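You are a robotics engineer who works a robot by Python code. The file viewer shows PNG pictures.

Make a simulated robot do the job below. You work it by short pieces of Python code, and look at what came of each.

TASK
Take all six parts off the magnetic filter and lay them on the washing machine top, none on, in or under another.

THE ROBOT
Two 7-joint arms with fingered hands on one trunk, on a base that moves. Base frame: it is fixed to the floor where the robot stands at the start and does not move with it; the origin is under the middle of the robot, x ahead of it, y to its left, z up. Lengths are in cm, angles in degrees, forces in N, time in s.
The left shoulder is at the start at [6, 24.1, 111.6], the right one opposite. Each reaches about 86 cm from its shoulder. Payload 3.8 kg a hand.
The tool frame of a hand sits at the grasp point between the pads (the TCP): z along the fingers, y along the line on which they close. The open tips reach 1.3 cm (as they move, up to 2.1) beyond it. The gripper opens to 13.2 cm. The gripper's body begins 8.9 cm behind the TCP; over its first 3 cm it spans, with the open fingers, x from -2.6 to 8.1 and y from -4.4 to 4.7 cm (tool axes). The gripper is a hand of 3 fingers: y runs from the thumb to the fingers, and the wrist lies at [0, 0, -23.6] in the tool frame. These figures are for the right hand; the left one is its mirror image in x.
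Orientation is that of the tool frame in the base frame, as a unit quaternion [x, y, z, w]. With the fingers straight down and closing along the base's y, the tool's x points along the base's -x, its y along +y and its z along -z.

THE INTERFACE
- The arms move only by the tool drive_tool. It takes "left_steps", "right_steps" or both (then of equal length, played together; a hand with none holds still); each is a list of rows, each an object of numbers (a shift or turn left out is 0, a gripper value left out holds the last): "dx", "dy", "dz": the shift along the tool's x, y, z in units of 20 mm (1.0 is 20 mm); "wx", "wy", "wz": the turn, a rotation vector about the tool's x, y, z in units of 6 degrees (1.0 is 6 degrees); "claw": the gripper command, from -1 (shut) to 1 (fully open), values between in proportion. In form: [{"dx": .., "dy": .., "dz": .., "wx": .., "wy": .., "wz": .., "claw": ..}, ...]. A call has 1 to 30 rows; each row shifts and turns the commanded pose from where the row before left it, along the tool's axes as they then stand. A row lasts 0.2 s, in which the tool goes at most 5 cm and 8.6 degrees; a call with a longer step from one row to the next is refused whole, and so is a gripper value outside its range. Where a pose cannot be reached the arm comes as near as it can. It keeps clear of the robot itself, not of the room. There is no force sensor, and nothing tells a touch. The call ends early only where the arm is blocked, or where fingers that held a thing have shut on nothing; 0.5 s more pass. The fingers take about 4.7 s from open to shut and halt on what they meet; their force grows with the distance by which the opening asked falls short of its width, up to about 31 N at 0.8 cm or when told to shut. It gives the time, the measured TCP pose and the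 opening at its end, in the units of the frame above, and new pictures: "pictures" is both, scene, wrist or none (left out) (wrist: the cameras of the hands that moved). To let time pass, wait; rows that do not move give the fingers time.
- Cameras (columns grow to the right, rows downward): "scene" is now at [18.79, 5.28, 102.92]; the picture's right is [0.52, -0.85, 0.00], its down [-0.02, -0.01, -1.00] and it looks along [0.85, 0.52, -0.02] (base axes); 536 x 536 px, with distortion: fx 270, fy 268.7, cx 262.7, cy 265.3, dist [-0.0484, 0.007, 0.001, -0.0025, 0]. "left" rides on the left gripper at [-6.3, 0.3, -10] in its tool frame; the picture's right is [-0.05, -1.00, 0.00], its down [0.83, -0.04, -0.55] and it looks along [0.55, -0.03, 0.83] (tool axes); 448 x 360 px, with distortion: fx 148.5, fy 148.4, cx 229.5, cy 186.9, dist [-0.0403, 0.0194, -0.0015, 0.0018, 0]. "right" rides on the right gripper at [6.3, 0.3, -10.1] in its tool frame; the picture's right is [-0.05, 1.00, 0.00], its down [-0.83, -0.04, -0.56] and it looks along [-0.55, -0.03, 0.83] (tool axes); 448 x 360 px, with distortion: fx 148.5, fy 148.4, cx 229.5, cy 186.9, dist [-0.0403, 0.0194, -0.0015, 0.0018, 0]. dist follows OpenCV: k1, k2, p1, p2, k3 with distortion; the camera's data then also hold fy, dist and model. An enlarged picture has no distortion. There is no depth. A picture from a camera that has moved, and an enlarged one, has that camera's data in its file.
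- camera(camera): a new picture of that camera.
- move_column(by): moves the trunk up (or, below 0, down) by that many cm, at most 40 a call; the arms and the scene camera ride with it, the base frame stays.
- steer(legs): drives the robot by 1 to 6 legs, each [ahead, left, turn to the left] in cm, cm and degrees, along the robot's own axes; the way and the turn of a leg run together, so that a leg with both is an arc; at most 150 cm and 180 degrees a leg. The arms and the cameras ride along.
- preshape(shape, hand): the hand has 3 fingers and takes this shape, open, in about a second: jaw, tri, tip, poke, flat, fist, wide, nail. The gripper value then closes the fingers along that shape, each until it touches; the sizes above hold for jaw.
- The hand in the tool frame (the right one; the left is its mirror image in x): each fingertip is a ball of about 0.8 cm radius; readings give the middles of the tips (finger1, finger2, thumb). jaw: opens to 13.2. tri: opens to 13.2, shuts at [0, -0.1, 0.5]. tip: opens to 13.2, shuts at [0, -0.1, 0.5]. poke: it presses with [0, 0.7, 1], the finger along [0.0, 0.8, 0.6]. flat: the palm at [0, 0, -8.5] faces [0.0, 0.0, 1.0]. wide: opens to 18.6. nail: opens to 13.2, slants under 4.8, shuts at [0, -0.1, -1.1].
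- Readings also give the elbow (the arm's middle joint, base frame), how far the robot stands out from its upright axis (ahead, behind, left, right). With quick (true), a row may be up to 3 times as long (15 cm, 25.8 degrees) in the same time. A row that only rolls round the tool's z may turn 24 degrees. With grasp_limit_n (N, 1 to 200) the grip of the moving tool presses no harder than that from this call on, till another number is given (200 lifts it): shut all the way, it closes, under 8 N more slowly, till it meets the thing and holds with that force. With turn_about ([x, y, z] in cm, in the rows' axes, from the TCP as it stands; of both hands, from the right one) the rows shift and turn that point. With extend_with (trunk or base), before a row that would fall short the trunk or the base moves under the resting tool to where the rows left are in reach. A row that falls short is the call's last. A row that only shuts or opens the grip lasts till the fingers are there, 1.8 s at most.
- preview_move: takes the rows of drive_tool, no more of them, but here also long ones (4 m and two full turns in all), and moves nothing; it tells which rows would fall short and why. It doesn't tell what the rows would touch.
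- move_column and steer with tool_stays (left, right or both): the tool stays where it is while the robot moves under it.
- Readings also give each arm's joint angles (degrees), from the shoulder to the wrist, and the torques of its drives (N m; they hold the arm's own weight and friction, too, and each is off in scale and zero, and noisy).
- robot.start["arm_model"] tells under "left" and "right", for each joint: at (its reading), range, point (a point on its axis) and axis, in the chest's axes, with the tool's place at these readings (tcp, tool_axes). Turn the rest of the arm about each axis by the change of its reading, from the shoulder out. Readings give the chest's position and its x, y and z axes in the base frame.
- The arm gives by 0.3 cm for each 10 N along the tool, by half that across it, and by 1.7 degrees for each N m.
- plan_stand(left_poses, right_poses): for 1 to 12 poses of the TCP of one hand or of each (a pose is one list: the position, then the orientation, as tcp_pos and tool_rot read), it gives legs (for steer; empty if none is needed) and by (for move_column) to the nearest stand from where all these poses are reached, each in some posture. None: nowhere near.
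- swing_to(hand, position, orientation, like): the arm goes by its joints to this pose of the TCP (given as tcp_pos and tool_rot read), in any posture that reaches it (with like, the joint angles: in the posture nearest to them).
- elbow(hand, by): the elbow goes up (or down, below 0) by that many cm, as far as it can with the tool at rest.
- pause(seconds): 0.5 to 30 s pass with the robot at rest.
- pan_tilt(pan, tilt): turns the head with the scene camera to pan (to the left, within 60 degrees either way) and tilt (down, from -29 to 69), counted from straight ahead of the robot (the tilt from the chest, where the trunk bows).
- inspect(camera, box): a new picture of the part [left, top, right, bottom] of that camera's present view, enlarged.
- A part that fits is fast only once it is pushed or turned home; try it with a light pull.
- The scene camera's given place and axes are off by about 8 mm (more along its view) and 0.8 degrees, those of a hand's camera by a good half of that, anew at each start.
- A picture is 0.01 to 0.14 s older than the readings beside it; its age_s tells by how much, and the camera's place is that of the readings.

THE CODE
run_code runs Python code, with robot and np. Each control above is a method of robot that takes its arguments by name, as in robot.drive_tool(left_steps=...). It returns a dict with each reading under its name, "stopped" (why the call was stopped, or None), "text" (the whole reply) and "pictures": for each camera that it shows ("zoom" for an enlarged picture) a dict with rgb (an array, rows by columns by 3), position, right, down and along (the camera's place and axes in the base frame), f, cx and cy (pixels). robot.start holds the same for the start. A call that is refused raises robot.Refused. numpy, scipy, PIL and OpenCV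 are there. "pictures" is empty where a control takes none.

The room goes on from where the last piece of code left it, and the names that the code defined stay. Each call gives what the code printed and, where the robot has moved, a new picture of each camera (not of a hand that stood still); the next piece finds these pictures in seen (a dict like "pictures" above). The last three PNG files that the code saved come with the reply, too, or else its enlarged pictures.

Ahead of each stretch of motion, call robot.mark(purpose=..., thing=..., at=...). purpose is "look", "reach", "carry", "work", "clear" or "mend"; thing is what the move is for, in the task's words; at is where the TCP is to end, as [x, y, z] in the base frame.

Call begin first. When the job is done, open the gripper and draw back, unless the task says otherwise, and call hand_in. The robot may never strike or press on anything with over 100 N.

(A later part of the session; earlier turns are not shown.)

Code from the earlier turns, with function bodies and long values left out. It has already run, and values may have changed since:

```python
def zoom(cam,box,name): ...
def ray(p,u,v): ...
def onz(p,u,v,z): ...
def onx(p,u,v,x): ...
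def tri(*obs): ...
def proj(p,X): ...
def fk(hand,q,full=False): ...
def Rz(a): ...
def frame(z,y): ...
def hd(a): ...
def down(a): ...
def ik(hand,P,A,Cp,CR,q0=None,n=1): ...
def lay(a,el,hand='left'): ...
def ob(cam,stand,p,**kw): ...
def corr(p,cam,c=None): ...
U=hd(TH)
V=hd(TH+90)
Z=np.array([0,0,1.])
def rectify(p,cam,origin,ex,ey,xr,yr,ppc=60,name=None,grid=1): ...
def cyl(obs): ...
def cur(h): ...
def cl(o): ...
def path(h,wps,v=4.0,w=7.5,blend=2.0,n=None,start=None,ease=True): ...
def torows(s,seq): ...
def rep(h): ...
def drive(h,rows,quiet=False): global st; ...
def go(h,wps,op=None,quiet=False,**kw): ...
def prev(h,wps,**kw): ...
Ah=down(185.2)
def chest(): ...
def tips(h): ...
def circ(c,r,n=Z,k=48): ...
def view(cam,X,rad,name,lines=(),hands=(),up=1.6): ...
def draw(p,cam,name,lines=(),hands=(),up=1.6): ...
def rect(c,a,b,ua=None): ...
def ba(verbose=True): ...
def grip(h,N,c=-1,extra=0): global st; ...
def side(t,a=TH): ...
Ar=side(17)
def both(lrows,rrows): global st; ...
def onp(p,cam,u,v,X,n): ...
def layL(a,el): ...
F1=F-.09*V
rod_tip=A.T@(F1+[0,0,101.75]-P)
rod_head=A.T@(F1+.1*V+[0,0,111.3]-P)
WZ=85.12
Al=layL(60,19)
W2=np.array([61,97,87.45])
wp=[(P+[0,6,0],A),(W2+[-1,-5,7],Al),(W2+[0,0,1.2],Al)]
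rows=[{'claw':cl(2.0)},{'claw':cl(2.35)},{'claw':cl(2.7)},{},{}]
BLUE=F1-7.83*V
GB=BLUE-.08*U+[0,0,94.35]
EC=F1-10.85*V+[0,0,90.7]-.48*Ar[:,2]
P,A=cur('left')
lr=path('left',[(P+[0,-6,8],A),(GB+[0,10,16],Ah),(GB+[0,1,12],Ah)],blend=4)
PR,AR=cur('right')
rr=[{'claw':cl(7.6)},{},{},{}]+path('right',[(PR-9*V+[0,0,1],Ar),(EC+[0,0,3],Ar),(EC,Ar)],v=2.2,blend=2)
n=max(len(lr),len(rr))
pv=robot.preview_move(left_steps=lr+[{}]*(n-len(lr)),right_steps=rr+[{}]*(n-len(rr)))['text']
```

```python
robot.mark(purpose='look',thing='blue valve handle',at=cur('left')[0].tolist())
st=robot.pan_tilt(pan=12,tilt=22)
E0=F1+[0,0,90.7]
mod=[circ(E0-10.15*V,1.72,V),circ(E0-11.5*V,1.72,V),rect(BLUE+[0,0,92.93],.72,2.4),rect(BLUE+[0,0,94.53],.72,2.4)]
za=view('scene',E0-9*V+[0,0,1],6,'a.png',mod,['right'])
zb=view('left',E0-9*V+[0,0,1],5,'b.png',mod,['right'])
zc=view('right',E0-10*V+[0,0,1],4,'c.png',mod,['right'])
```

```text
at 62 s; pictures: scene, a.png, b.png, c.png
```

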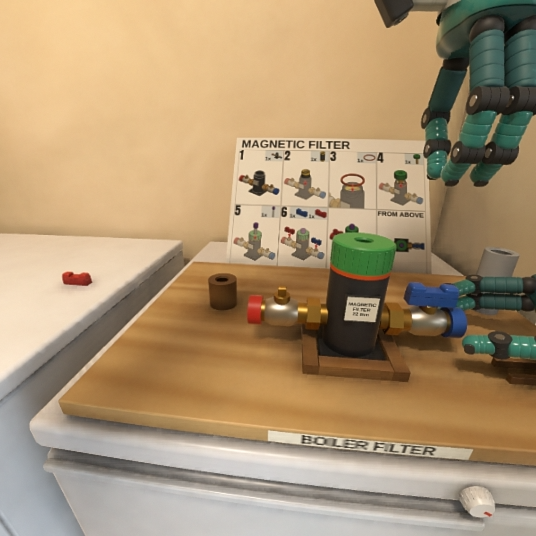

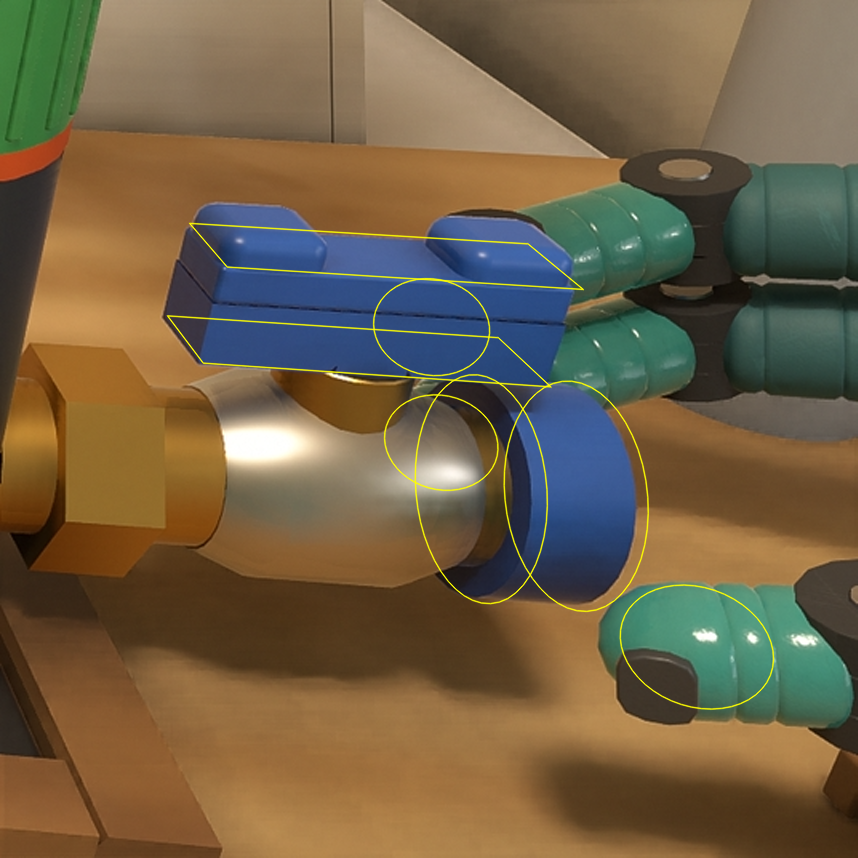

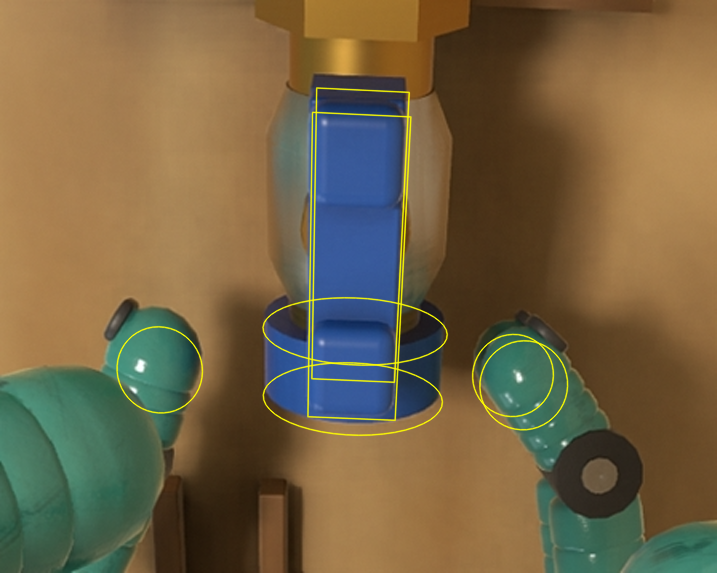

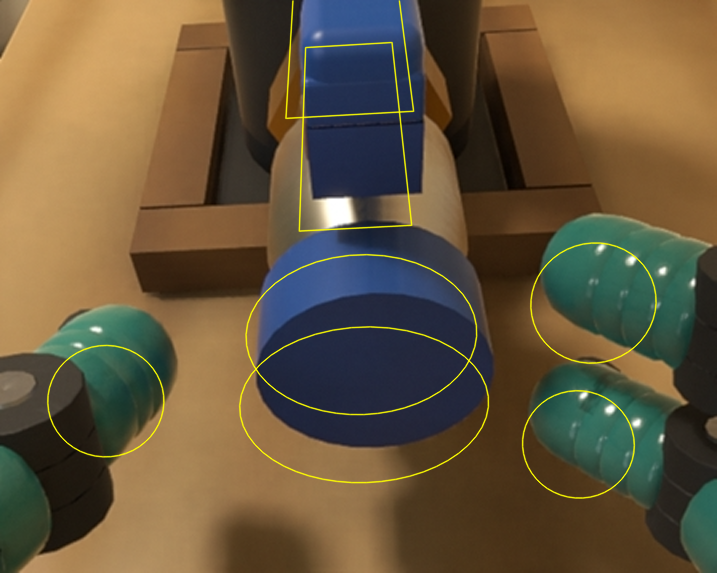

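```python
GB=BLUE+.08*V-.1*U+[0,0,94.35]
robot.mark(purpose='reach',thing='blue valve handle',at=GB.tolist())
PR,AR=cur('right')
both(path('left',[(GB+[0,0,4],Ah),(GB,Ah)],v=2.2),path('right',[(PR+.15*V,AR)]))
st=robot.drive_tool(left_steps=[{'claw':-1}],right_steps=[{'claw':-1}],grasp_limit_n=24);rep('left');rep('right')
za=view('scene',E0-6*V+[0,0,1],8,'a.png')
robot.mark(purpose='work',thing='blue valve handle',at=(GB+[0,0,1.1]).tolist())
P,A=cur('left')
go('left',[(P+[0,0,1.1],A)],v=.25,ease=False)
za=view('scene',E0-6*V+[0,0,1],8,'b.png')
```

```text
t 63.7 stop None left tcp [60.79 28.33 94.32] z [0.0, -0.003, -1.0] yaw(y) -174.8 open 3.6 
  tips [[-1.15, 2.62, 0.56], [1.2, 2.56, 0.49], [0.01, -2.65, 0.4]] 
  q [103.6, 11.3, -85.5, 53.8, -79.0, 81.7, 67.7] tq [20.35, 5.48, 5.12, -1.39, 0.02, -0.1, -0.06] elbow [44.75, 53.29, 121.56]
  !! ["left joints allow a turn about the tool's z of: [240.0, -110.0]", "right joints allow a turn about the tool's z of: [190.0, -170.0]"]
t 63.7 stop None right tcp [60.99 24.81 90.76] z [-0.089, 0.955, -0.284] yaw(y) 5.2 open 5.17 
  tips [[1.18, 3.32, 0.48], [-1.14, 3.37, 0.42], [0.0, -3.47, 0.37]] 
  q [48.0, 43.6, -36.0, 63.1, 131.5, -77.6, -1.9] tq [13.21, 8.61, 4.85, 3.38, 0.65, -0.24, -0.03] elbow [33.83, -3.64, 102.1]
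  !! ["left joints allow a turn about the tool's z of: [240.0, -110.0]", "right joints allow a turn about the tool's z of: [190.0, -170.0]"]
t 65.4 stop None left tcp [60.81 28.34 94.31] z [0.0, -0.003, -1.0] yaw(y) -174.7 open 0.98 
  tips [[-1.25, 1.38, 0.44], [1.18, 1.27, 0.55], [-0.02, -1.17, 0.31]] 
  q [103.6, 11.3, -85.5, 53.8, -78.9, 81.6, 67.7] tq [20.99, 4.89, 5.64, -1.61, 0.13, 0.15, -0.07] elbow [44.75, 53.29, 121.56]
  !! ["left joints allow a turn about the tool's z of: [240.0, -110.0]", "right joints allow a turn about the tool's z of: [190.0, -170.0]"]
t 65.4 stop None right tcp [60.96 24.86 90.74] z [-0.089, 0.955, -0.284] yaw(y) 5.2 open 2.61 
  tips [[1.24, 2.13, 0.47], [-1.17, 1.98, 0.54], [0.06, -2.1, 0.45]] 
  q [48.0, 43.6, -36.0, 63.2, 131.5, -77.5, -1.9] tq [12.88, 10.76, 5.86, 3.19, 0.56, 0.23, 0.0] elbow [33.98, -3.61, 101.7]
  !! ["left joints allow a turn about the tool's z of: [240.0, -110.0]", "right joints allow a turn about the tool's z of: [190.0, -170.0]"]
t 66.9 stop None left tcp [60.93 28.36 95.57] z [0.0, -0.006, -1.0] yaw(y) -174.7 open 0.96 
  tips [[-1.25, 1.38, 0.44], [1.18, 1.26, 0.46], [0.0, -1.19, 0.31]] 
  q [104.6, 11.6, -85.0, 53.7, -78.4, 82.6, 67.4] tq [20.89, 4.94, 5.49, -1.65, 0.13, 0.1, 0.0] elbow [44.6, 53.19, 122.29]
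  !! ["left joints allow a turn about the tool's z of: [240.0, -110.0]"]
at 67 s; pictures: scene, right, left, a.png, b.png
```

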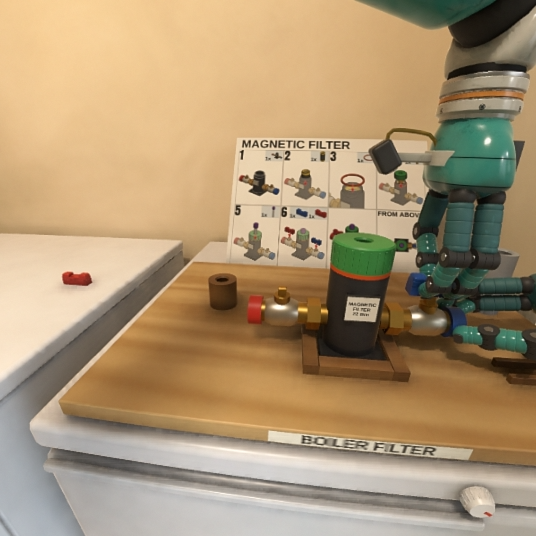

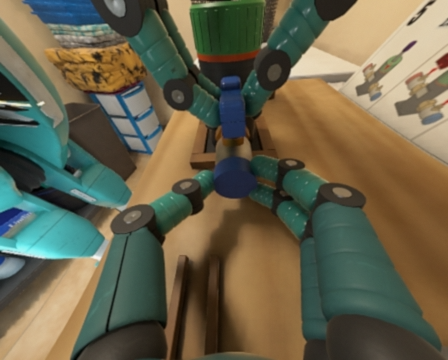

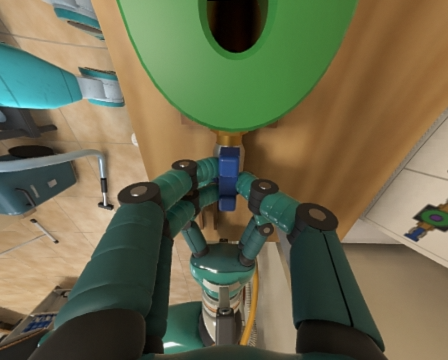

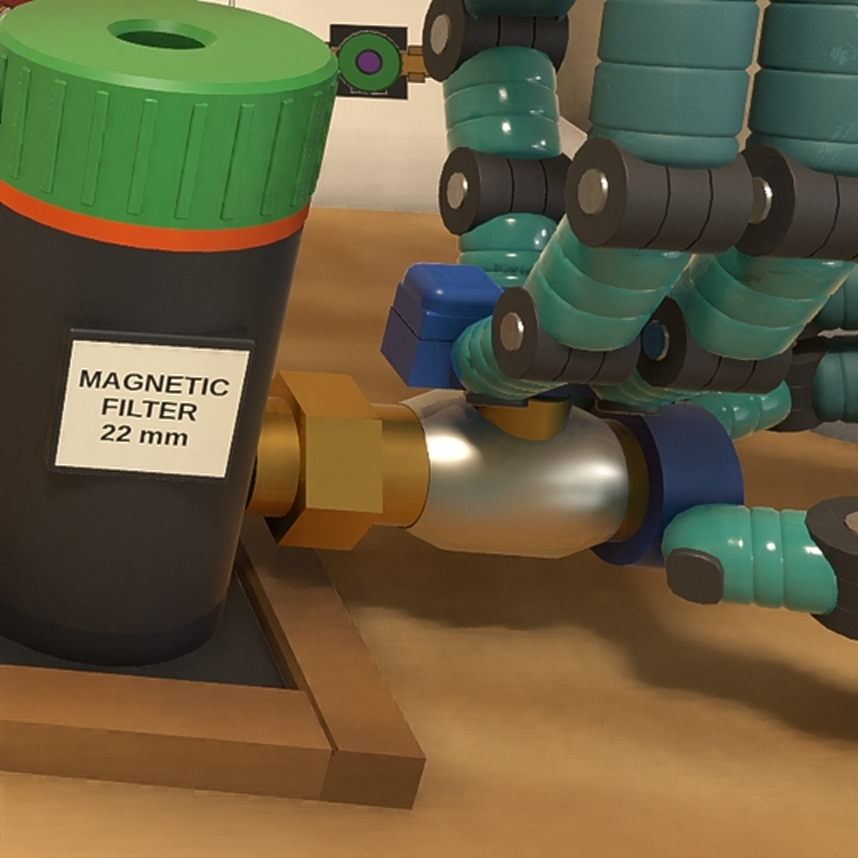

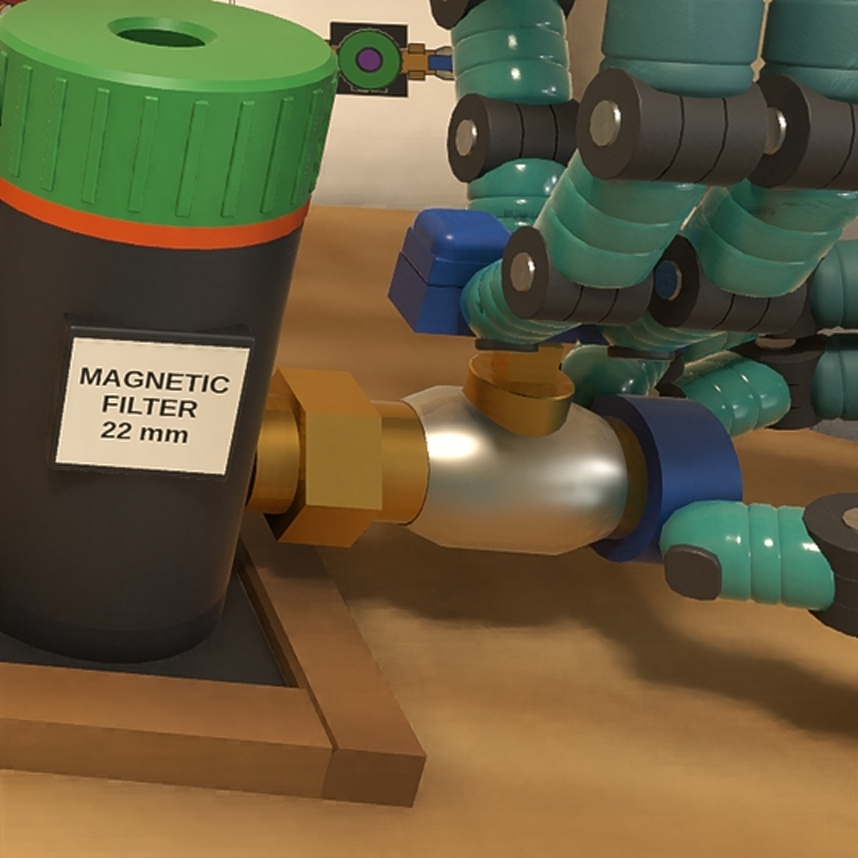

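```python
P,A=cur('left')
W3=np.array([60.5,81,86.5])
robot.mark(purpose='carry',thing='blue valve handle',at=W3.tolist())
ok=go('left',[(P+[0,0,9.5],Ah),([60.5,45,105],Ah),(W3+[0,-2,7],Ah),(W3+[0,0,1.0],Ah)],blend=3)
if ok:
    P,A=cur('left')
    go('left',[([P[0],P[1],86.5],A)],v=.4,ease=False)
    z=view('scene',W3,5,'a.png',[rect(W3*[1,1,0]+.05*U+[0,0,WZ],.72,2.4)],[])
```

```text
t 71.3 stop None left tcp [60.35 81.04 87.5 ] z [-0.002, 0.004, -1.0] yaw(y) -174.7 open 0.95 
  tips [[-1.25, 1.38, 0.44], [1.16, 1.25, 0.53], [0.0, -1.19, 0.31]] 
  q [79.3, 75.6, -87.1, 79.7, -80.9, 69.8, 24.9] tq [16.78, 6.46, 6.32, -1.19, -0.01, -0.02, 0.0] elbow [32.94, 87.63, 120.93]
  !! ["left joints allow a turn about the tool's z of: [190.0, -150.0]"]
t 72.1 stop None left tcp [60.58 80.94 86.61] z [-0.001, 0.001, -1.0] yaw(y) -174.7 open 0.95 
  tips [[-1.25, 1.38, 0.44], [1.16, 1.25, 0.53], [0.0, -1.19, 0.31]] 
  q [78.5, 74.8, -87.2, 79.0, -81.2, 68.9, 24.8] tq [16.24, 6.22, 6.3, -1.53, 0.01, -0.06, -0.03] elbow [33.55, 87.02, 120.61]
  !! ["left joints allow a turn about the tool's z of: [190.0, -150.0]"]
at 72 s; pictures: scene, left, a.png
```

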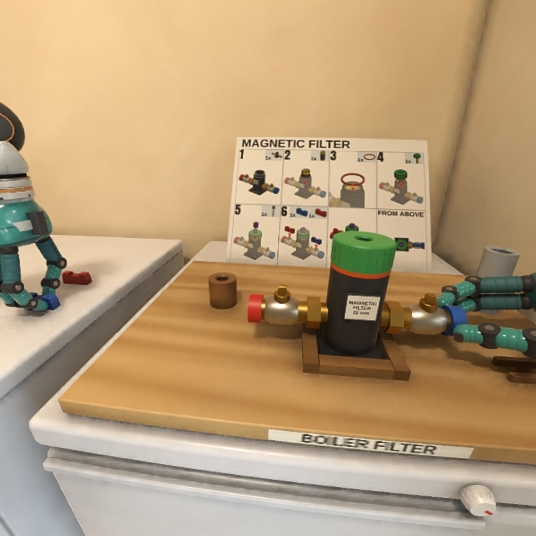

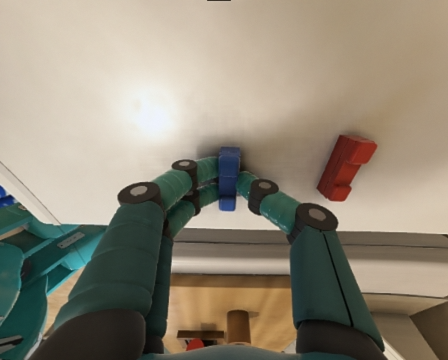

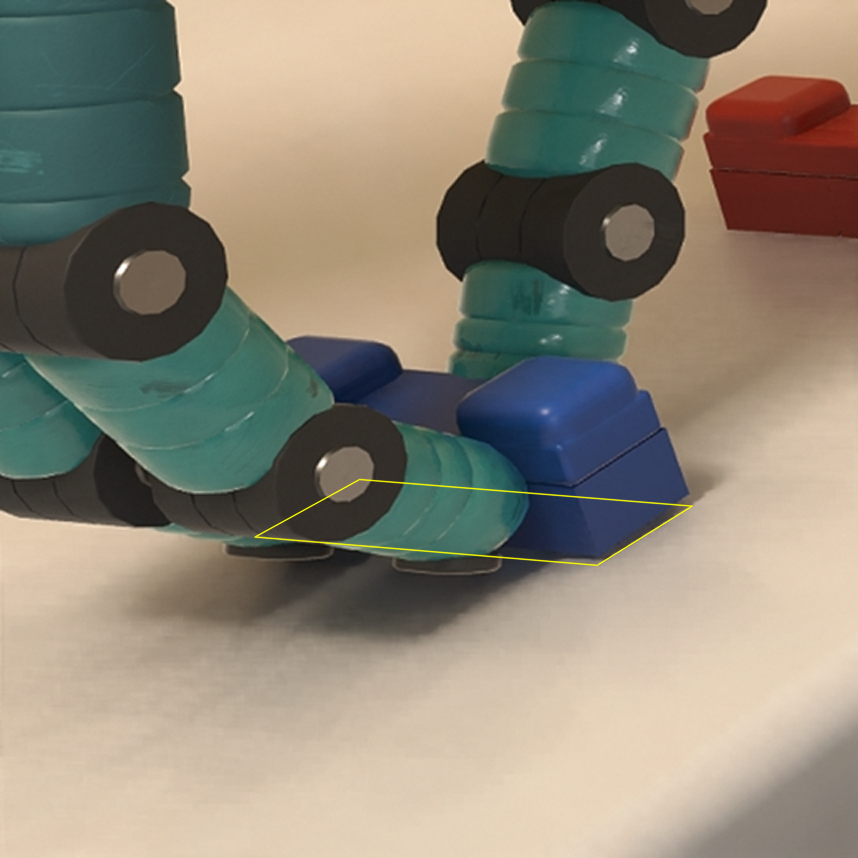

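```python
robot.mark(purpose='clear',thing='blue valve handle',at=(W3+[0,0,4]).tolist())
grip('left',25,cl(3.2))
P,A=cur('left')
GC=F1+[0,0,98.8]
robot.mark(purpose='reach',thing='filter cap',at=GC.tolist())
wp=[(P+[0,0,5],A),([60.3,66,101],down(110)),([60.2,50,105],down(30)),(GC+[0,1,6],down(-40)),(GC+[0,0,3.2],down(-40))]
rows=path('left',wp,w=16,blend=3)
for r_ in rows: r_['wx']=r_['wy']=0.
rows[3]['claw']=cl(7.8)
pv=robot.preview_move(left_steps=rows)['text'];print(len(rows),pv)
if 'every row' in pv:
    try: drive('left',rows)
    except robot.Refused as e: print('refused',e)
```

```text
t 73.3 stop None left tcp [60.58 80.97 86.65] z [0.001, 0.004, -1.0] yaw(y) -174.6 open 3.02 
  tips [[-1.17, 2.25, 0.59], [1.32, 2.42, 0.58], [0.0, -2.5, 0.47]] 
  q [78.5, 74.8, -87.2, 79.0, -81.2, 68.9, 24.8] tq [16.14, 6.25, 6.17, -1.39, 0.05, -0.03, -0.03] elbow [33.55, 87.02, 120.61]
  !! ["left joints allow a turn about the tool's z of: [190.0, -150.0]"]
18 every row is in reach
left fingertips at the last pose, as now bent (base frame): [[61.1, 33.7, 101.2], [62.7, 35.4, 101.2], [58.2, 37.6, 101.4]]
refused row 3 steps farther than a row can; nothing moved
at 73 s; pictures: scene, left
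```

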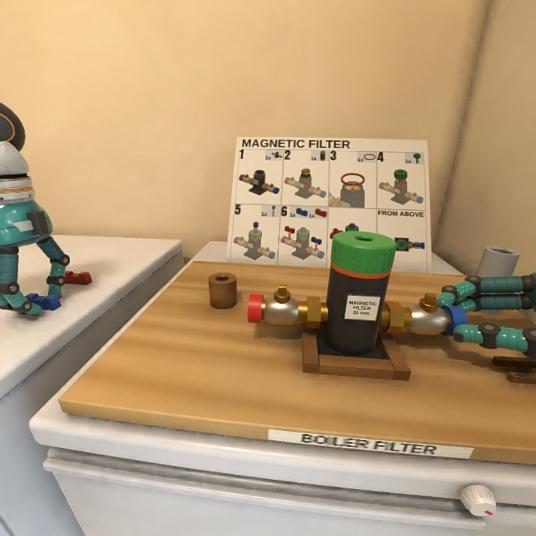

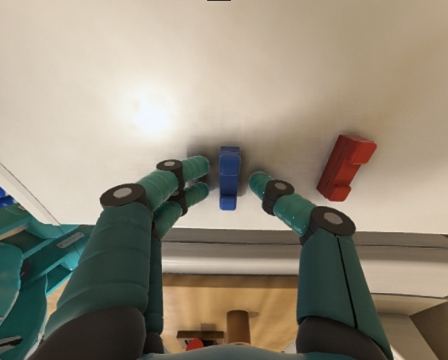

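```python
wp=[(P+[0,0,4],A),([60.3,66,101],down(110)),([60.2,50,105],down(35)),(GC+[0,1.5,6],down(-25)),(GC+[0,0,3.2],down(-40))]
rows=path('left',wp,w=8.3,blend=3)
rows[3]['claw']=cl(7.8)
pv=robot.preview_move(left_steps=rows)['text'];print(len(rows),pv)
if 'every row' in pv:
    drive('left',rows)
    mod=[circ(F1+[0,0,99.4],3),circ(F1+[0,0,97.03],3)]
    za=view('scene',F1+[0,0,100],6,'a.png',mod,['left'])
    zb=view('left',F1+[0,0,100],6,'b.png',mod,['left'])
```

```text
30 every row is in reach
left fingertips at the last pose, as now bent (base frame): [[61.0, 33.7, 101.3], [62.6, 35.4, 101.3], [58.2, 37.6, 101.5]]
t 79.7 stop None left tcp [ 59.96  36.07 101.99] z [-0.001, -0.003, -1.0] yaw(y) -40.1 open 7.78 
  tips [[-1.27, 4.74, 0.65], [1.21, 4.56, 0.63], [0.07, -4.82, 0.39]] 
  q [101.7, 27.8, -73.3, 73.1, -83.4, 92.4, -153.5] tq [19.74, 4.36, 6.15, -0.85, 0.0, -0.14, -0.01] elbow [45.56, 62.46, 123.88]
  !! ["left joints allow a turn about the tool's z of: [10.0, -330.0]"]
at 80 s; pictures: scene, left, a.png, b.png
```

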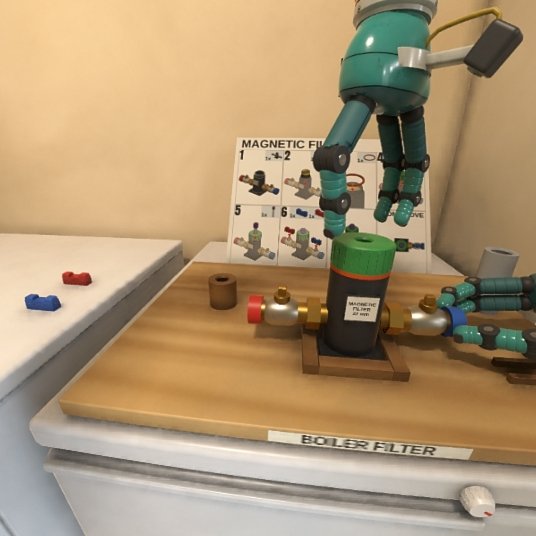

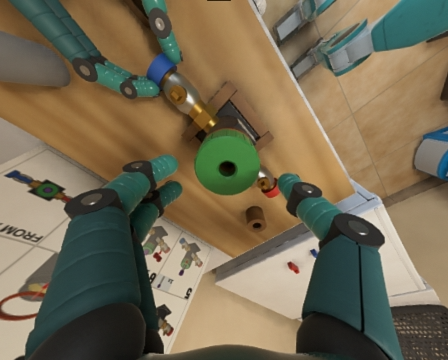

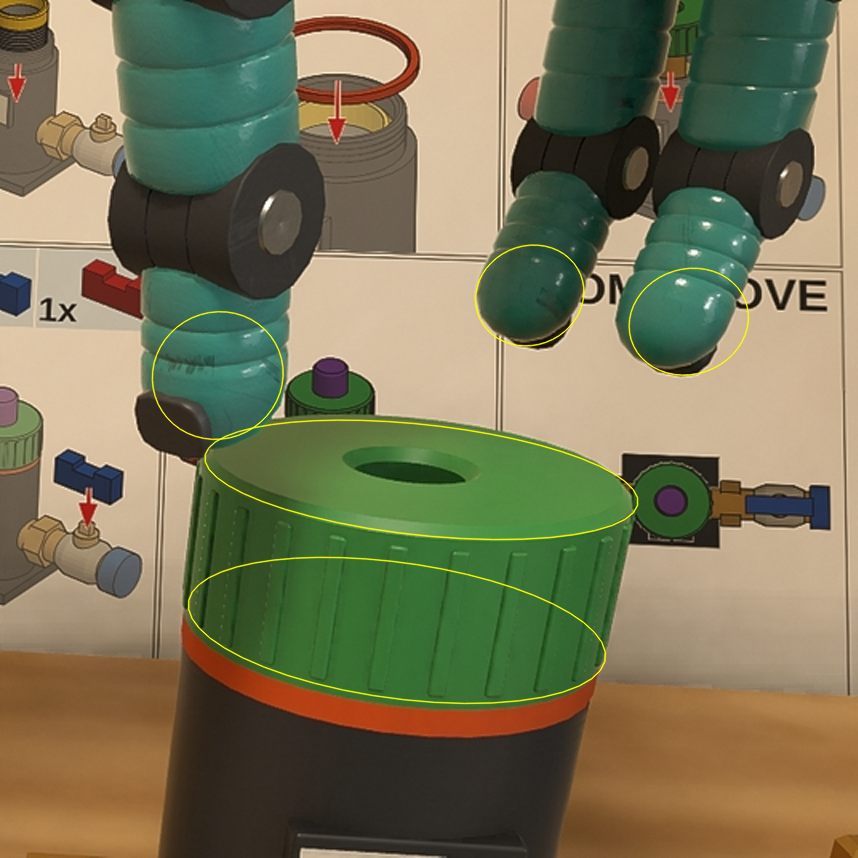

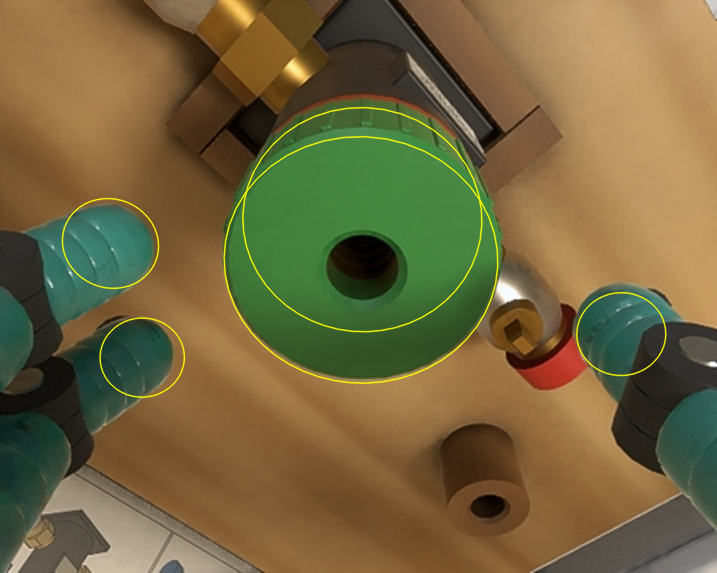

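```python
F1=F1+[-.03,.04,0];GC=F1+[0,0,98.85]
go('left',[(GC,down(-48))],v=1.2)
grip('left',200)
def capview(name):
    z=view('scene',F1+[0,0,95],8,None)
    rectify(z,'scene',F1-3*U,-V,Z,(-6,6),(87,103),55,name);return z
z0=capview('a.png')
robot.mark(purpose='work',thing='filter cap',at=GC.tolist())
drive('left',[{'wz':-.6}]+[{'wz':-1.31,'dz':-.004}]*11)
z1=capview('b.png')
```

```text
t 81.0 stop None left tcp [60.31 36.01 98.76] z [0.001, 0.003, -1.0] yaw(y) -48.3 open 7.78 
  tips [[-1.27, 4.74, 0.65], [1.21, 4.56, 0.63], [0.07, -4.82, 0.39]] 
  q [99.1, 26.7, -74.7, 72.8, -85.8, 90.0, -161.7] tq [20.21, 4.3, 6.79, -0.96, 0.17, 0.04, -0.05] elbow [45.6, 62.35, 122.17]
  !! ["left joints allow a turn about the tool's z of: [10.0, -360.0]"]
t 82.9 stop None left tcp [60.3  36.1  98.68] z [-0.001, 0.002, -1.0] yaw(y) -48.3 open 5.02 
  tips [[-1.24, 3.15, 0.53], [1.2, 3.07, 0.51], [-0.08, -3.55, 0.32]] 
  q [99.1, 26.7, -74.7, 73.0, -85.9, 89.9, -161.5] tq [21.05, 5.45, 7.01, -0.82, -0.1, 0.08, -0.05] elbow [45.6, 62.35, 122.17]
  !! ["left joints allow a turn about the tool's z of: [10.0, -360.0]"]
t 85.7 stop None left tcp [60.22 36.29 98.81] z [0.002, 0.004, -1.0] yaw(y) 41.9 open 5.01 
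  tips [[-1.24, 3.15, 0.53], [1.2, 3.07, 0.51], [-0.08, -3.55, 0.32]] 
  q [101.2, 27.4, -77.9, 73.3, -83.1, 87.9, -71.5] tq [23.57, 4.48, 8.14, -1.63, -0.04, -0.85, 0.03] elbow [45.75, 62.36, 123.13]
  !! ["left joints allow a turn about the tool's z of: [100.0, -270.0]"]
at 86 s; pictures: scene, left, a.png, b.png
```

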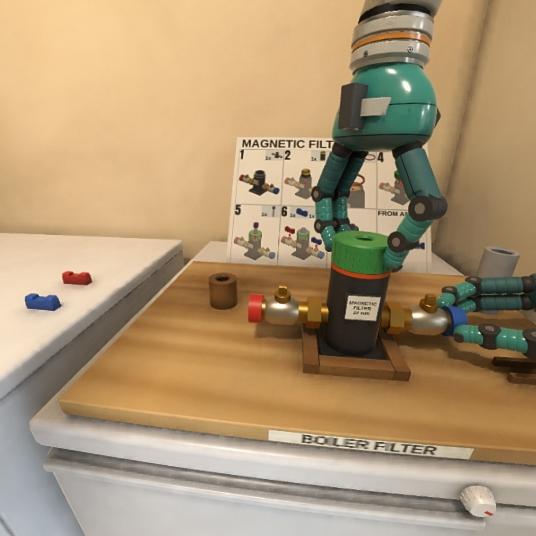

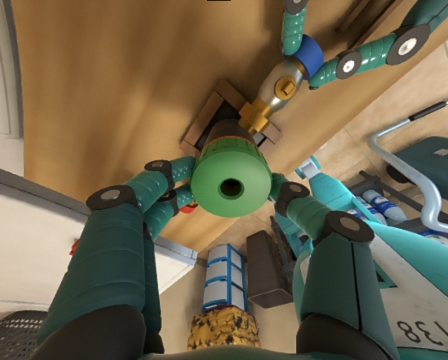

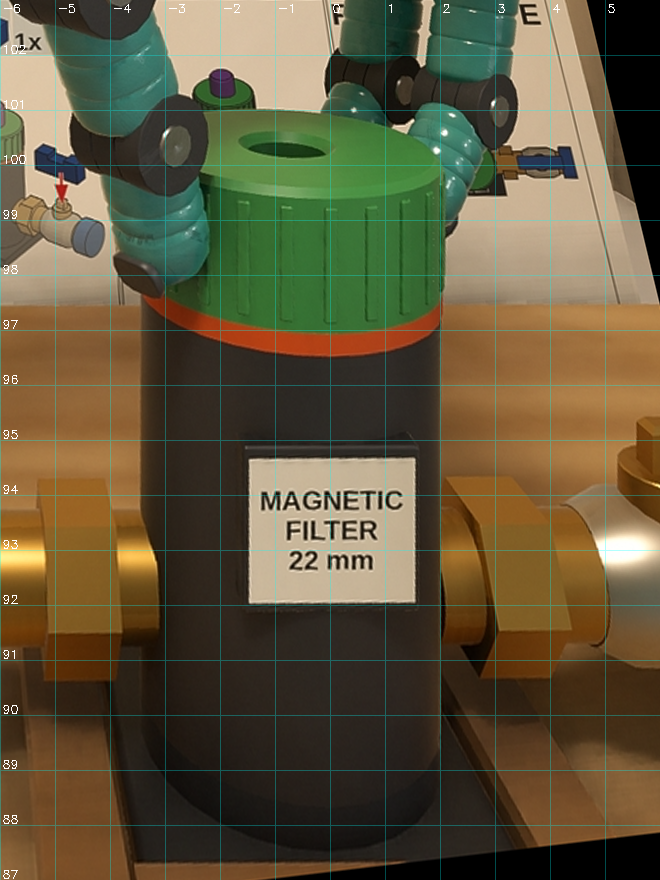

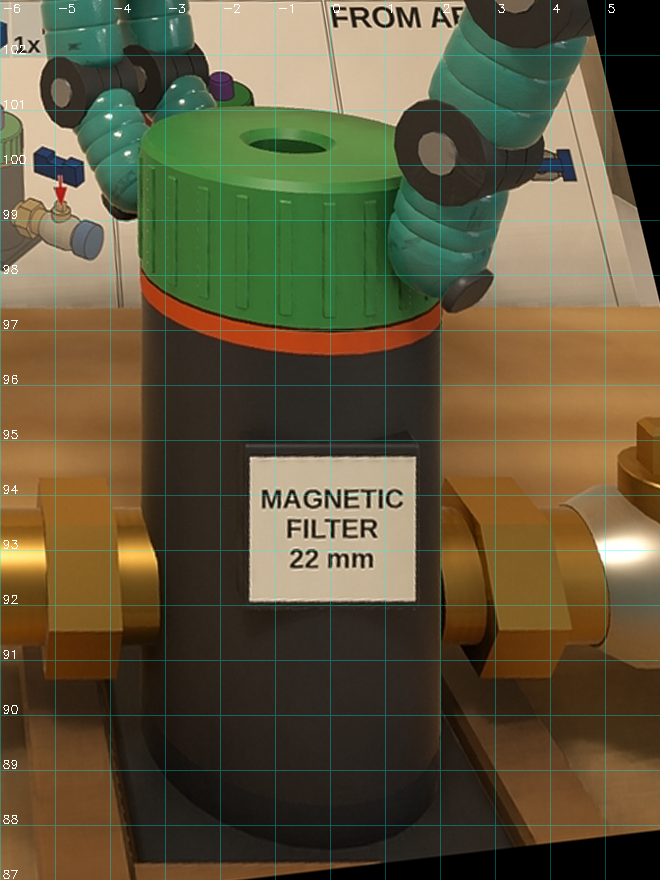

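```python
def roll(deg,rise=0.,step=18):
    n=int(np.ceil(abs(deg)/step))
    try:
        return drive('left',[{'wz':-deg/n/6,'dz':-rise/n/2}]*n)
    except robot.Refused as e:
        print('refused',e)
        s=np.sign(deg);rest=deg-s*16;n=int(np.ceil(abs(rest)/step));a={'wz':-s*8/6,'dz':-rise/4};b={'wz':-rest/n/6}
        return drive('left',[b]*(n//2)+[a]+[b]*(n-n//2)+[a])
roll(234,.18)
z1=capview('b.png')
```

```text
t 88.7 stop None left tcp [60.32 35.96 98.93] z [0.004, -0.004, -1.0] yaw(y) -83.8 open 5.01 
  tips [[-1.24, 3.15, 0.53], [1.2, 3.07, 0.51], [-0.08, -3.55, 0.32]] 
  q [108.4, 28.2, -90.0, 73.2, -72.7, 79.5, 160.9] tq [21.52, 6.21, 6.44, -2.0, 0.01, 0.54, 0.03] elbow [45.17, 61.62, 126.91]
  !! ["left joints allow a turn about the tool's z of: [330.0, -10.0]"]
at 89 s; pictures: scene, left, b.png
```

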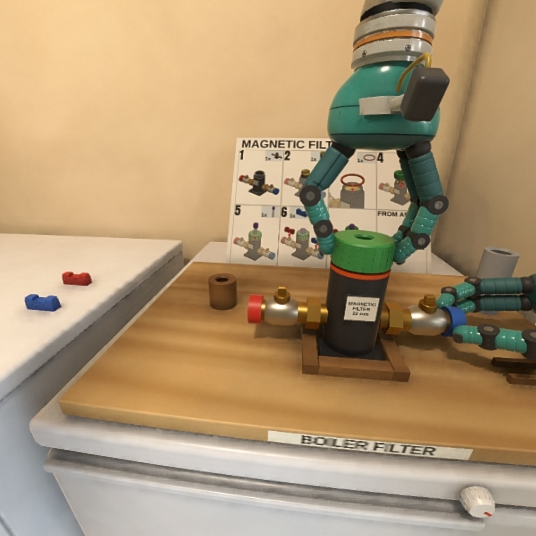

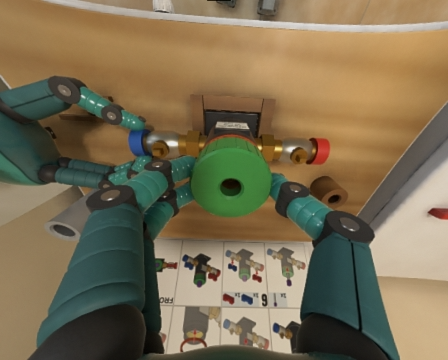

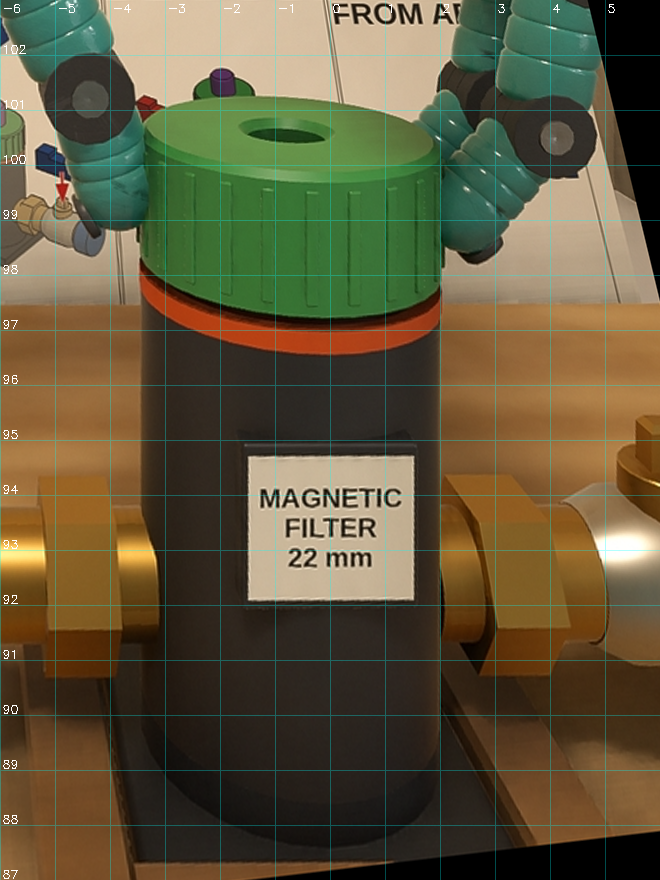

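```python
def gap(z):
    im=rectify(z,'scene',F1-3*U,-V,Z,(-.8,.8),(94,100),100,None,0).astype(float)
    m=np.median(im,axis=1);zz=100-np.arange(len(m))/100
    g=np.where((m[:,1]>m[:,0]+8)&(m[:,1]>m[:,2]+15))[0];o=np.where((m[:,0]>110)&(m[:,0]>1.8*m[:,1]))[0];l=np.where(m.min(1)>100)[0]
    print('cap bottom %.2f ring %.2f..%.2f label top %.2f'%(zz[g.max()] if len(g) else 0,zz[o.max()],zz[o.min()],zz[l.min()]))
gap(z0);gap(z1)
drive('left',[{'dz':-.125}])
z2=capview('b.png');gap(z2)
```

```text
cap bottom 96.98 ring 96.54..96.93 label top 94.67
cap bottom 97.22 ring 96.58..97.01 label top 94.71
t 89.0 stop None left tcp [60.32 35.96 98.96] z [0.002, -0.002, -1.0] yaw(y) -83.8 open 5.01 
  tips [[-1.24, 3.15, 0.53], [1.2, 3.07, 0.51], [-0.08, -3.55, 0.32]] 
  q [108.5, 28.2, -90.0, 73.2, -72.6, 79.7, 160.9] tq [23.87, 6.93, 7.18, -2.32, 0.02, 0.95, -0.02] elbow [45.17, 61.62, 126.91]
  !! ["left joints allow a turn about the tool's z of: [330.0, -10.0]"]
cap bottom 97.21 ring 96.57..97.00 label top 94.70
at 89 s; pictures: scene, b.png
```

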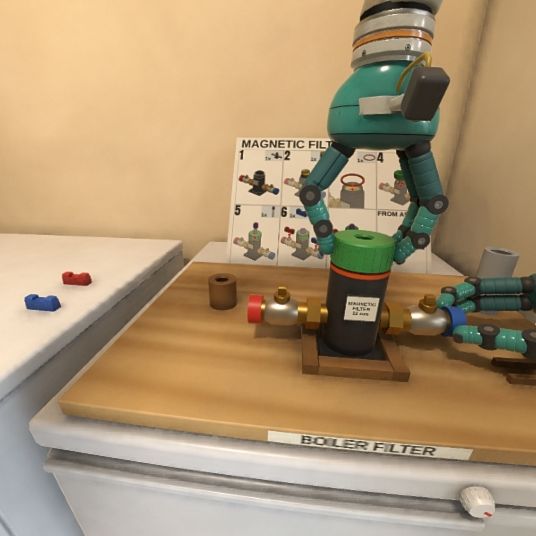

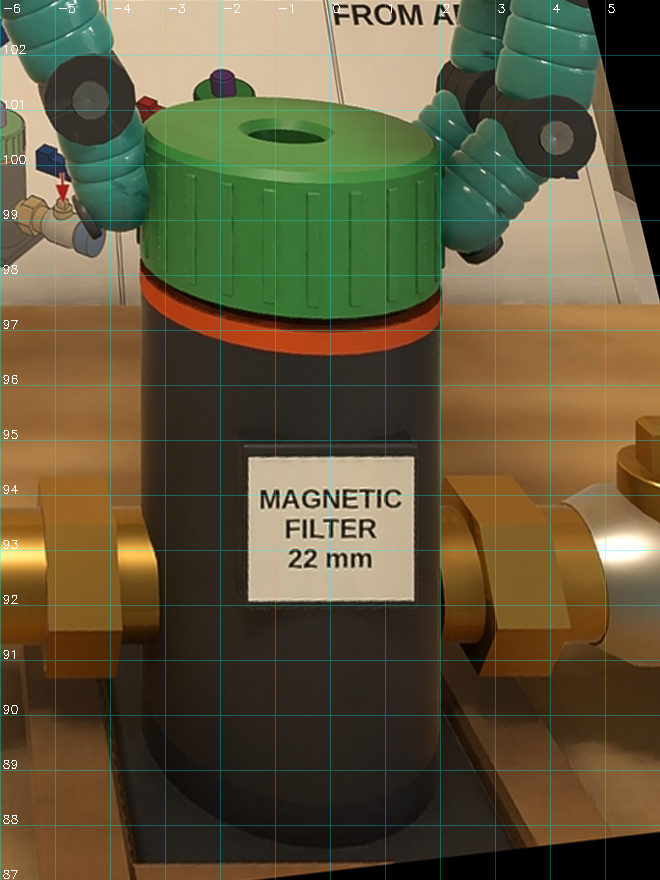

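```python
grip('left',200,cl(7.2))
roll(-324,-.1,23)
P,A=cur('left');print('off axis',P-F1)
grip('left',200)
roll(162,.28)
z2=capview('a.png');gap(z2)
```

```text
t 90.2 stop None left tcp [60.19 36.23 99.17] z [0.002, -0.002, -1.0] yaw(y) -83.9 open 7.13 
  tips [[-1.26, 4.35, 0.54], [1.19, 4.37, 0.46], [-0.01, -4.48, 0.45]] 
  q [108.6, 28.3, -89.9, 73.1, -72.5, 79.9, 160.7] tq [19.93, 4.86, 6.17, -1.67, 0.09, -0.08, -0.03] elbow [45.09, 61.53, 126.99]
  !! ["left joints allow a turn about the tool's z of: [330.0, -10.0]"]
t 93.6 stop None left tcp [60.31 36.09 99.11] z [0.003, -0.001, -1.0] yaw(y) -48.1 open 7.12 
  tips [[-1.26, 4.35, 0.54], [1.19, 4.37, 0.46], [-0.01, -4.48, 0.45]] 
  q [99.1, 26.9, -74.2, 73.0, -85.9, 90.4, -161.6] tq [20.69, 4.87, 6.58, -0.97, 0.09, -0.01, -0.05] elbow [45.75, 62.36, 121.97]
  !! ["left joints allow a turn about the tool's z of: [10.0, -360.0]"]
off axis [ 0.12  0.01 99.11]
t 95.3 stop None left tcp [60.28 36.14 99.07] z [0.004, -0.0, -1.0] yaw(y) -47.8 open 5.0 
  tips [[-1.19, 3.29, 0.52], [1.16, 3.17, 0.52], [0.06, -3.38, 0.41]] 
  q [99.1, 27.0, -74.3, 73.1, -85.9, 90.3, -161.2] tq [21.12, 4.98, 7.39, -0.89, -0.21, -0.65, -0.03] elbow [45.75, 62.36, 121.97]
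  !! ["left joints allow a turn about the tool's z of: [10.0, -360.0]"]
t 97.6 stop None left tcp [60.07 36.03 99.26] z [0.001, 0.006, -1.0] yaw(y) 114.0 open 4.98 
  tips [[-1.19, 3.29, 0.52], [1.16, 3.17, 0.52], [0.06, -3.38, 0.41]] 
  q [103.0, 27.7, -80.0, 73.3, -80.8, 86.8, 0.5] tq [23.77, 6.95, 7.01, -1.96, -0.66, 0.33, 0.02] elbow [45.69, 62.26, 124.23]
  !! ["left joints allow a turn about the tool's z of: [170.0, -170.0]"]
cap bottom 97.43 ring 96.65..97.09 label top 94.78
at 98 s; pictures: scene, left, a.png
```

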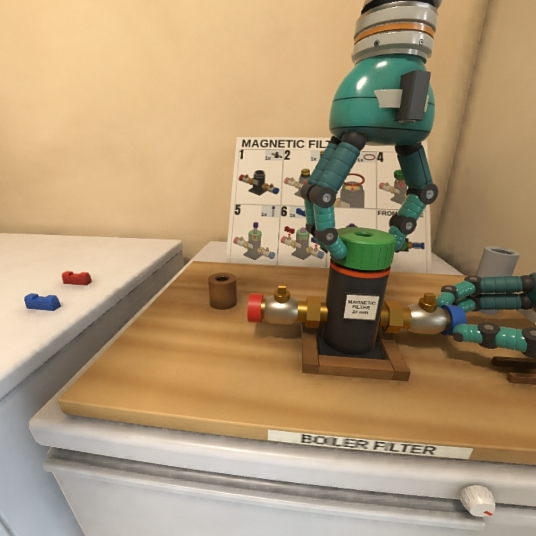

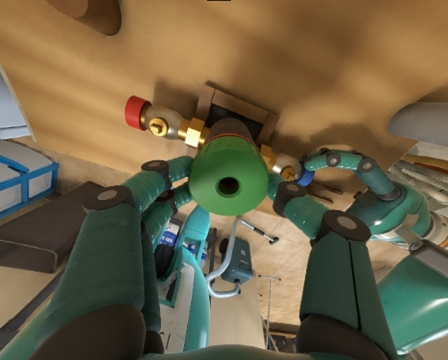

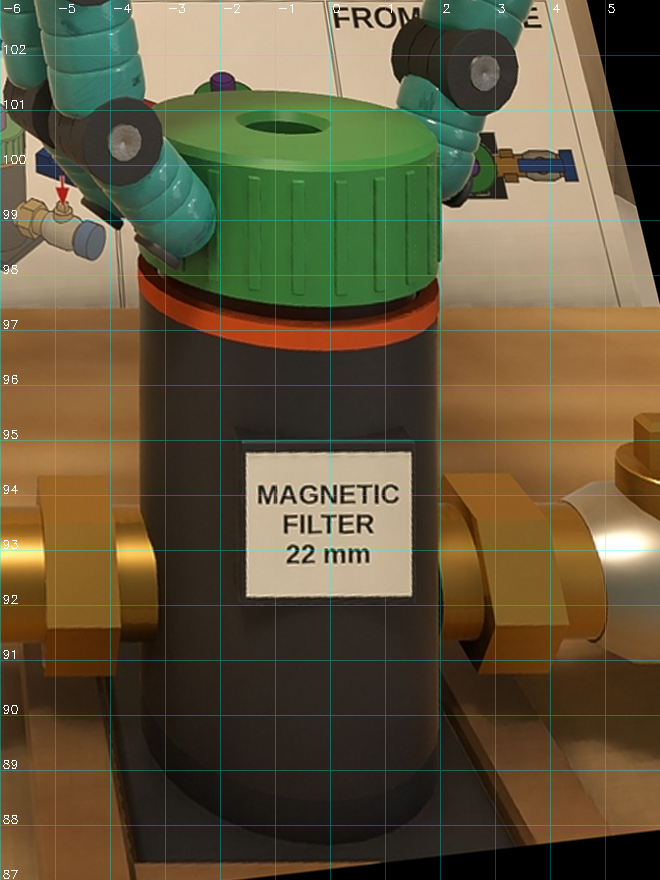

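```python
roll(162,.10)
z2=capview('a.png');gap(z2)
```

```text
t 99.9 stop None left tcp [60.28 36.05 99.28] z [-0.004, 0.002, -1.0] yaw(y) -84.2 open 4.98 
  tips [[-1.19, 3.29, 0.52], [1.16, 3.17, 0.52], [0.06, -3.38, 0.41]] 
  q [108.9, 28.2, -90.0, 72.8, -72.0, 80.3, 160.3] tq [23.34, 5.36, 7.68, -1.87, 0.27, 0.07, -0.03] elbow [44.86, 61.56, 127.54]
  !! ["left joints allow a turn about the tool's z of: [330.0, -10.0]"]
cap bottom 97.46 ring 96.55..97.05 label top 94.67
at 100 s; pictures: scene, left, a.png
```

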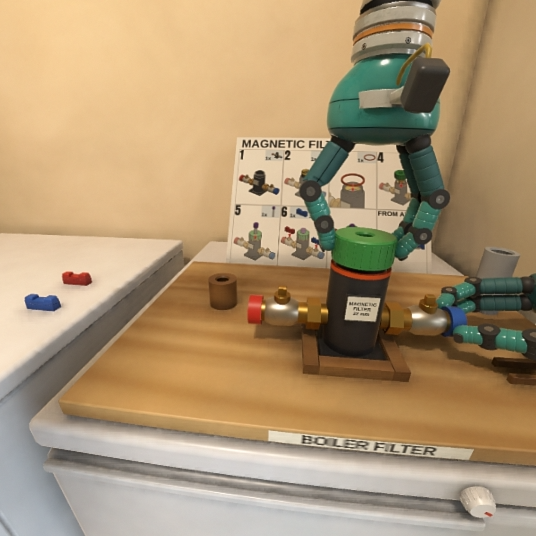

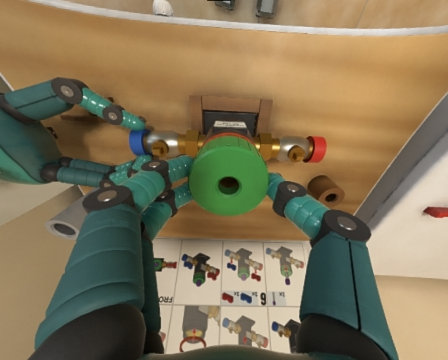

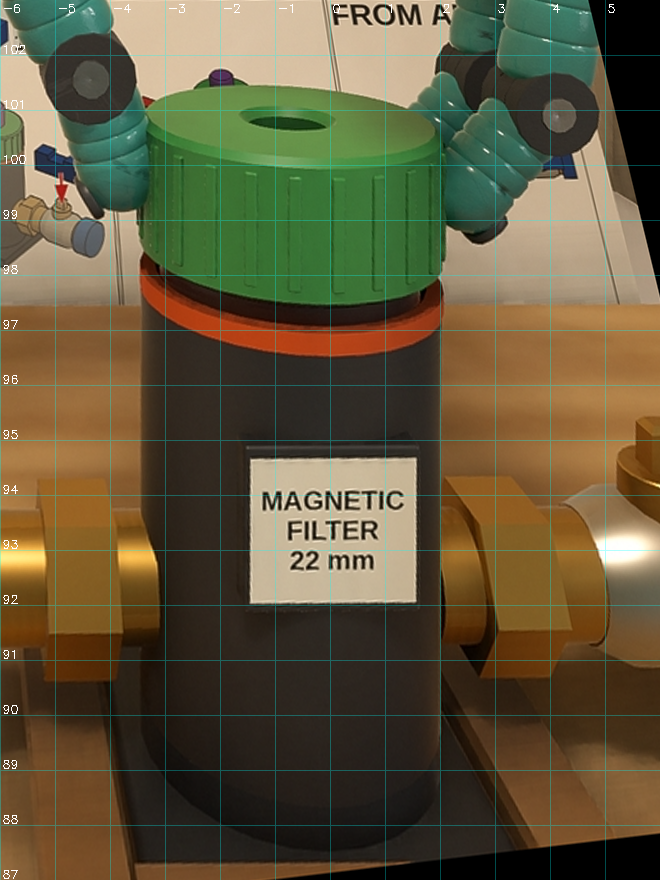

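```python
grip('left',200,cl(7.2))
roll(-324,-.12,23)
grip('left',200)
roll(120,.30)
z2=capview('a.png');gap(z2)
```

```text
t 101.0 stop None left tcp [60.23 36.21 99.4 ] z [-0.002, 0.004, -1.0] yaw(y) -84.4 open 7.14 
  tips [[-1.18, 4.42, 0.52], [1.25, 4.45, 0.46], [0.03, -4.42, 0.49]] 
  q [108.9, 28.2, -90.0, 72.7, -72.0, 80.4, 160.0] tq [20.39, 4.7, 6.04, -1.83, 0.09, -0.02, -0.03] elbow [44.7, 61.3, 127.34]
  !! ["left joints allow a turn about the tool's z of: [330.0, -10.0]"]
t 104.5 stop None left tcp [60.2  36.16 99.33] z [0.002, 0.005, -1.0] yaw(y) -48.3 open 7.15 
  tips [[-1.18, 4.42, 0.52], [1.25, 4.45, 0.46], [0.03, -4.42, 0.49]] 
  q [99.5, 26.8, -74.1, 73.0, -85.8, 90.9, -161.5] tq [20.75, 4.48, 6.14, -1.05, 0.09, -0.02, -0.07] elbow [45.65, 62.24, 122.32]
  !! ["left joints allow a turn about the tool's z of: [10.0, -360.0]"]
t 106.6 stop None left tcp [60.28 36.06 99.21] z [0.001, 0.003, -1.0] yaw(y) -47.9 open 5.01 
  tips [[-1.18, 3.28, 0.48], [1.21, 3.1, 0.53], [0.05, -3.51, 0.24]] 
  q [99.4, 26.8, -74.1, 72.9, -85.8, 90.8, -161.2] tq [22.87, 4.23, 7.66, -1.07, 0.15, -0.34, -0.08] elbow [45.65, 62.24, 122.32]
  !! ["left joints allow a turn about the tool's z of: [10.0, -360.0]"]
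t 108.4 stop None left tcp [60.24 36.06 99.61] z [-0.007, 0.005, -1.0] yaw(y) 72.3 open 5.01 
  tips [[-1.18, 3.28, 0.48], [1.21, 3.1, 0.53], [0.05, -3.51, 0.24]] 
  q [102.0, 27.2, -78.4, 72.5, -81.8, 88.2, -41.7] tq [24.19, 4.5, 8.42, -1.72, -0.08, -0.78, 0.05] elbow [45.32, 62.14, 123.83]
  !! ["left joints allow a turn about the tool's z of: [130.0, -220.0]"]
cap bottom 97.70 ring 96.69..97.21 label top 94.81
at 108 s; pictures: scene, left, a.png
```

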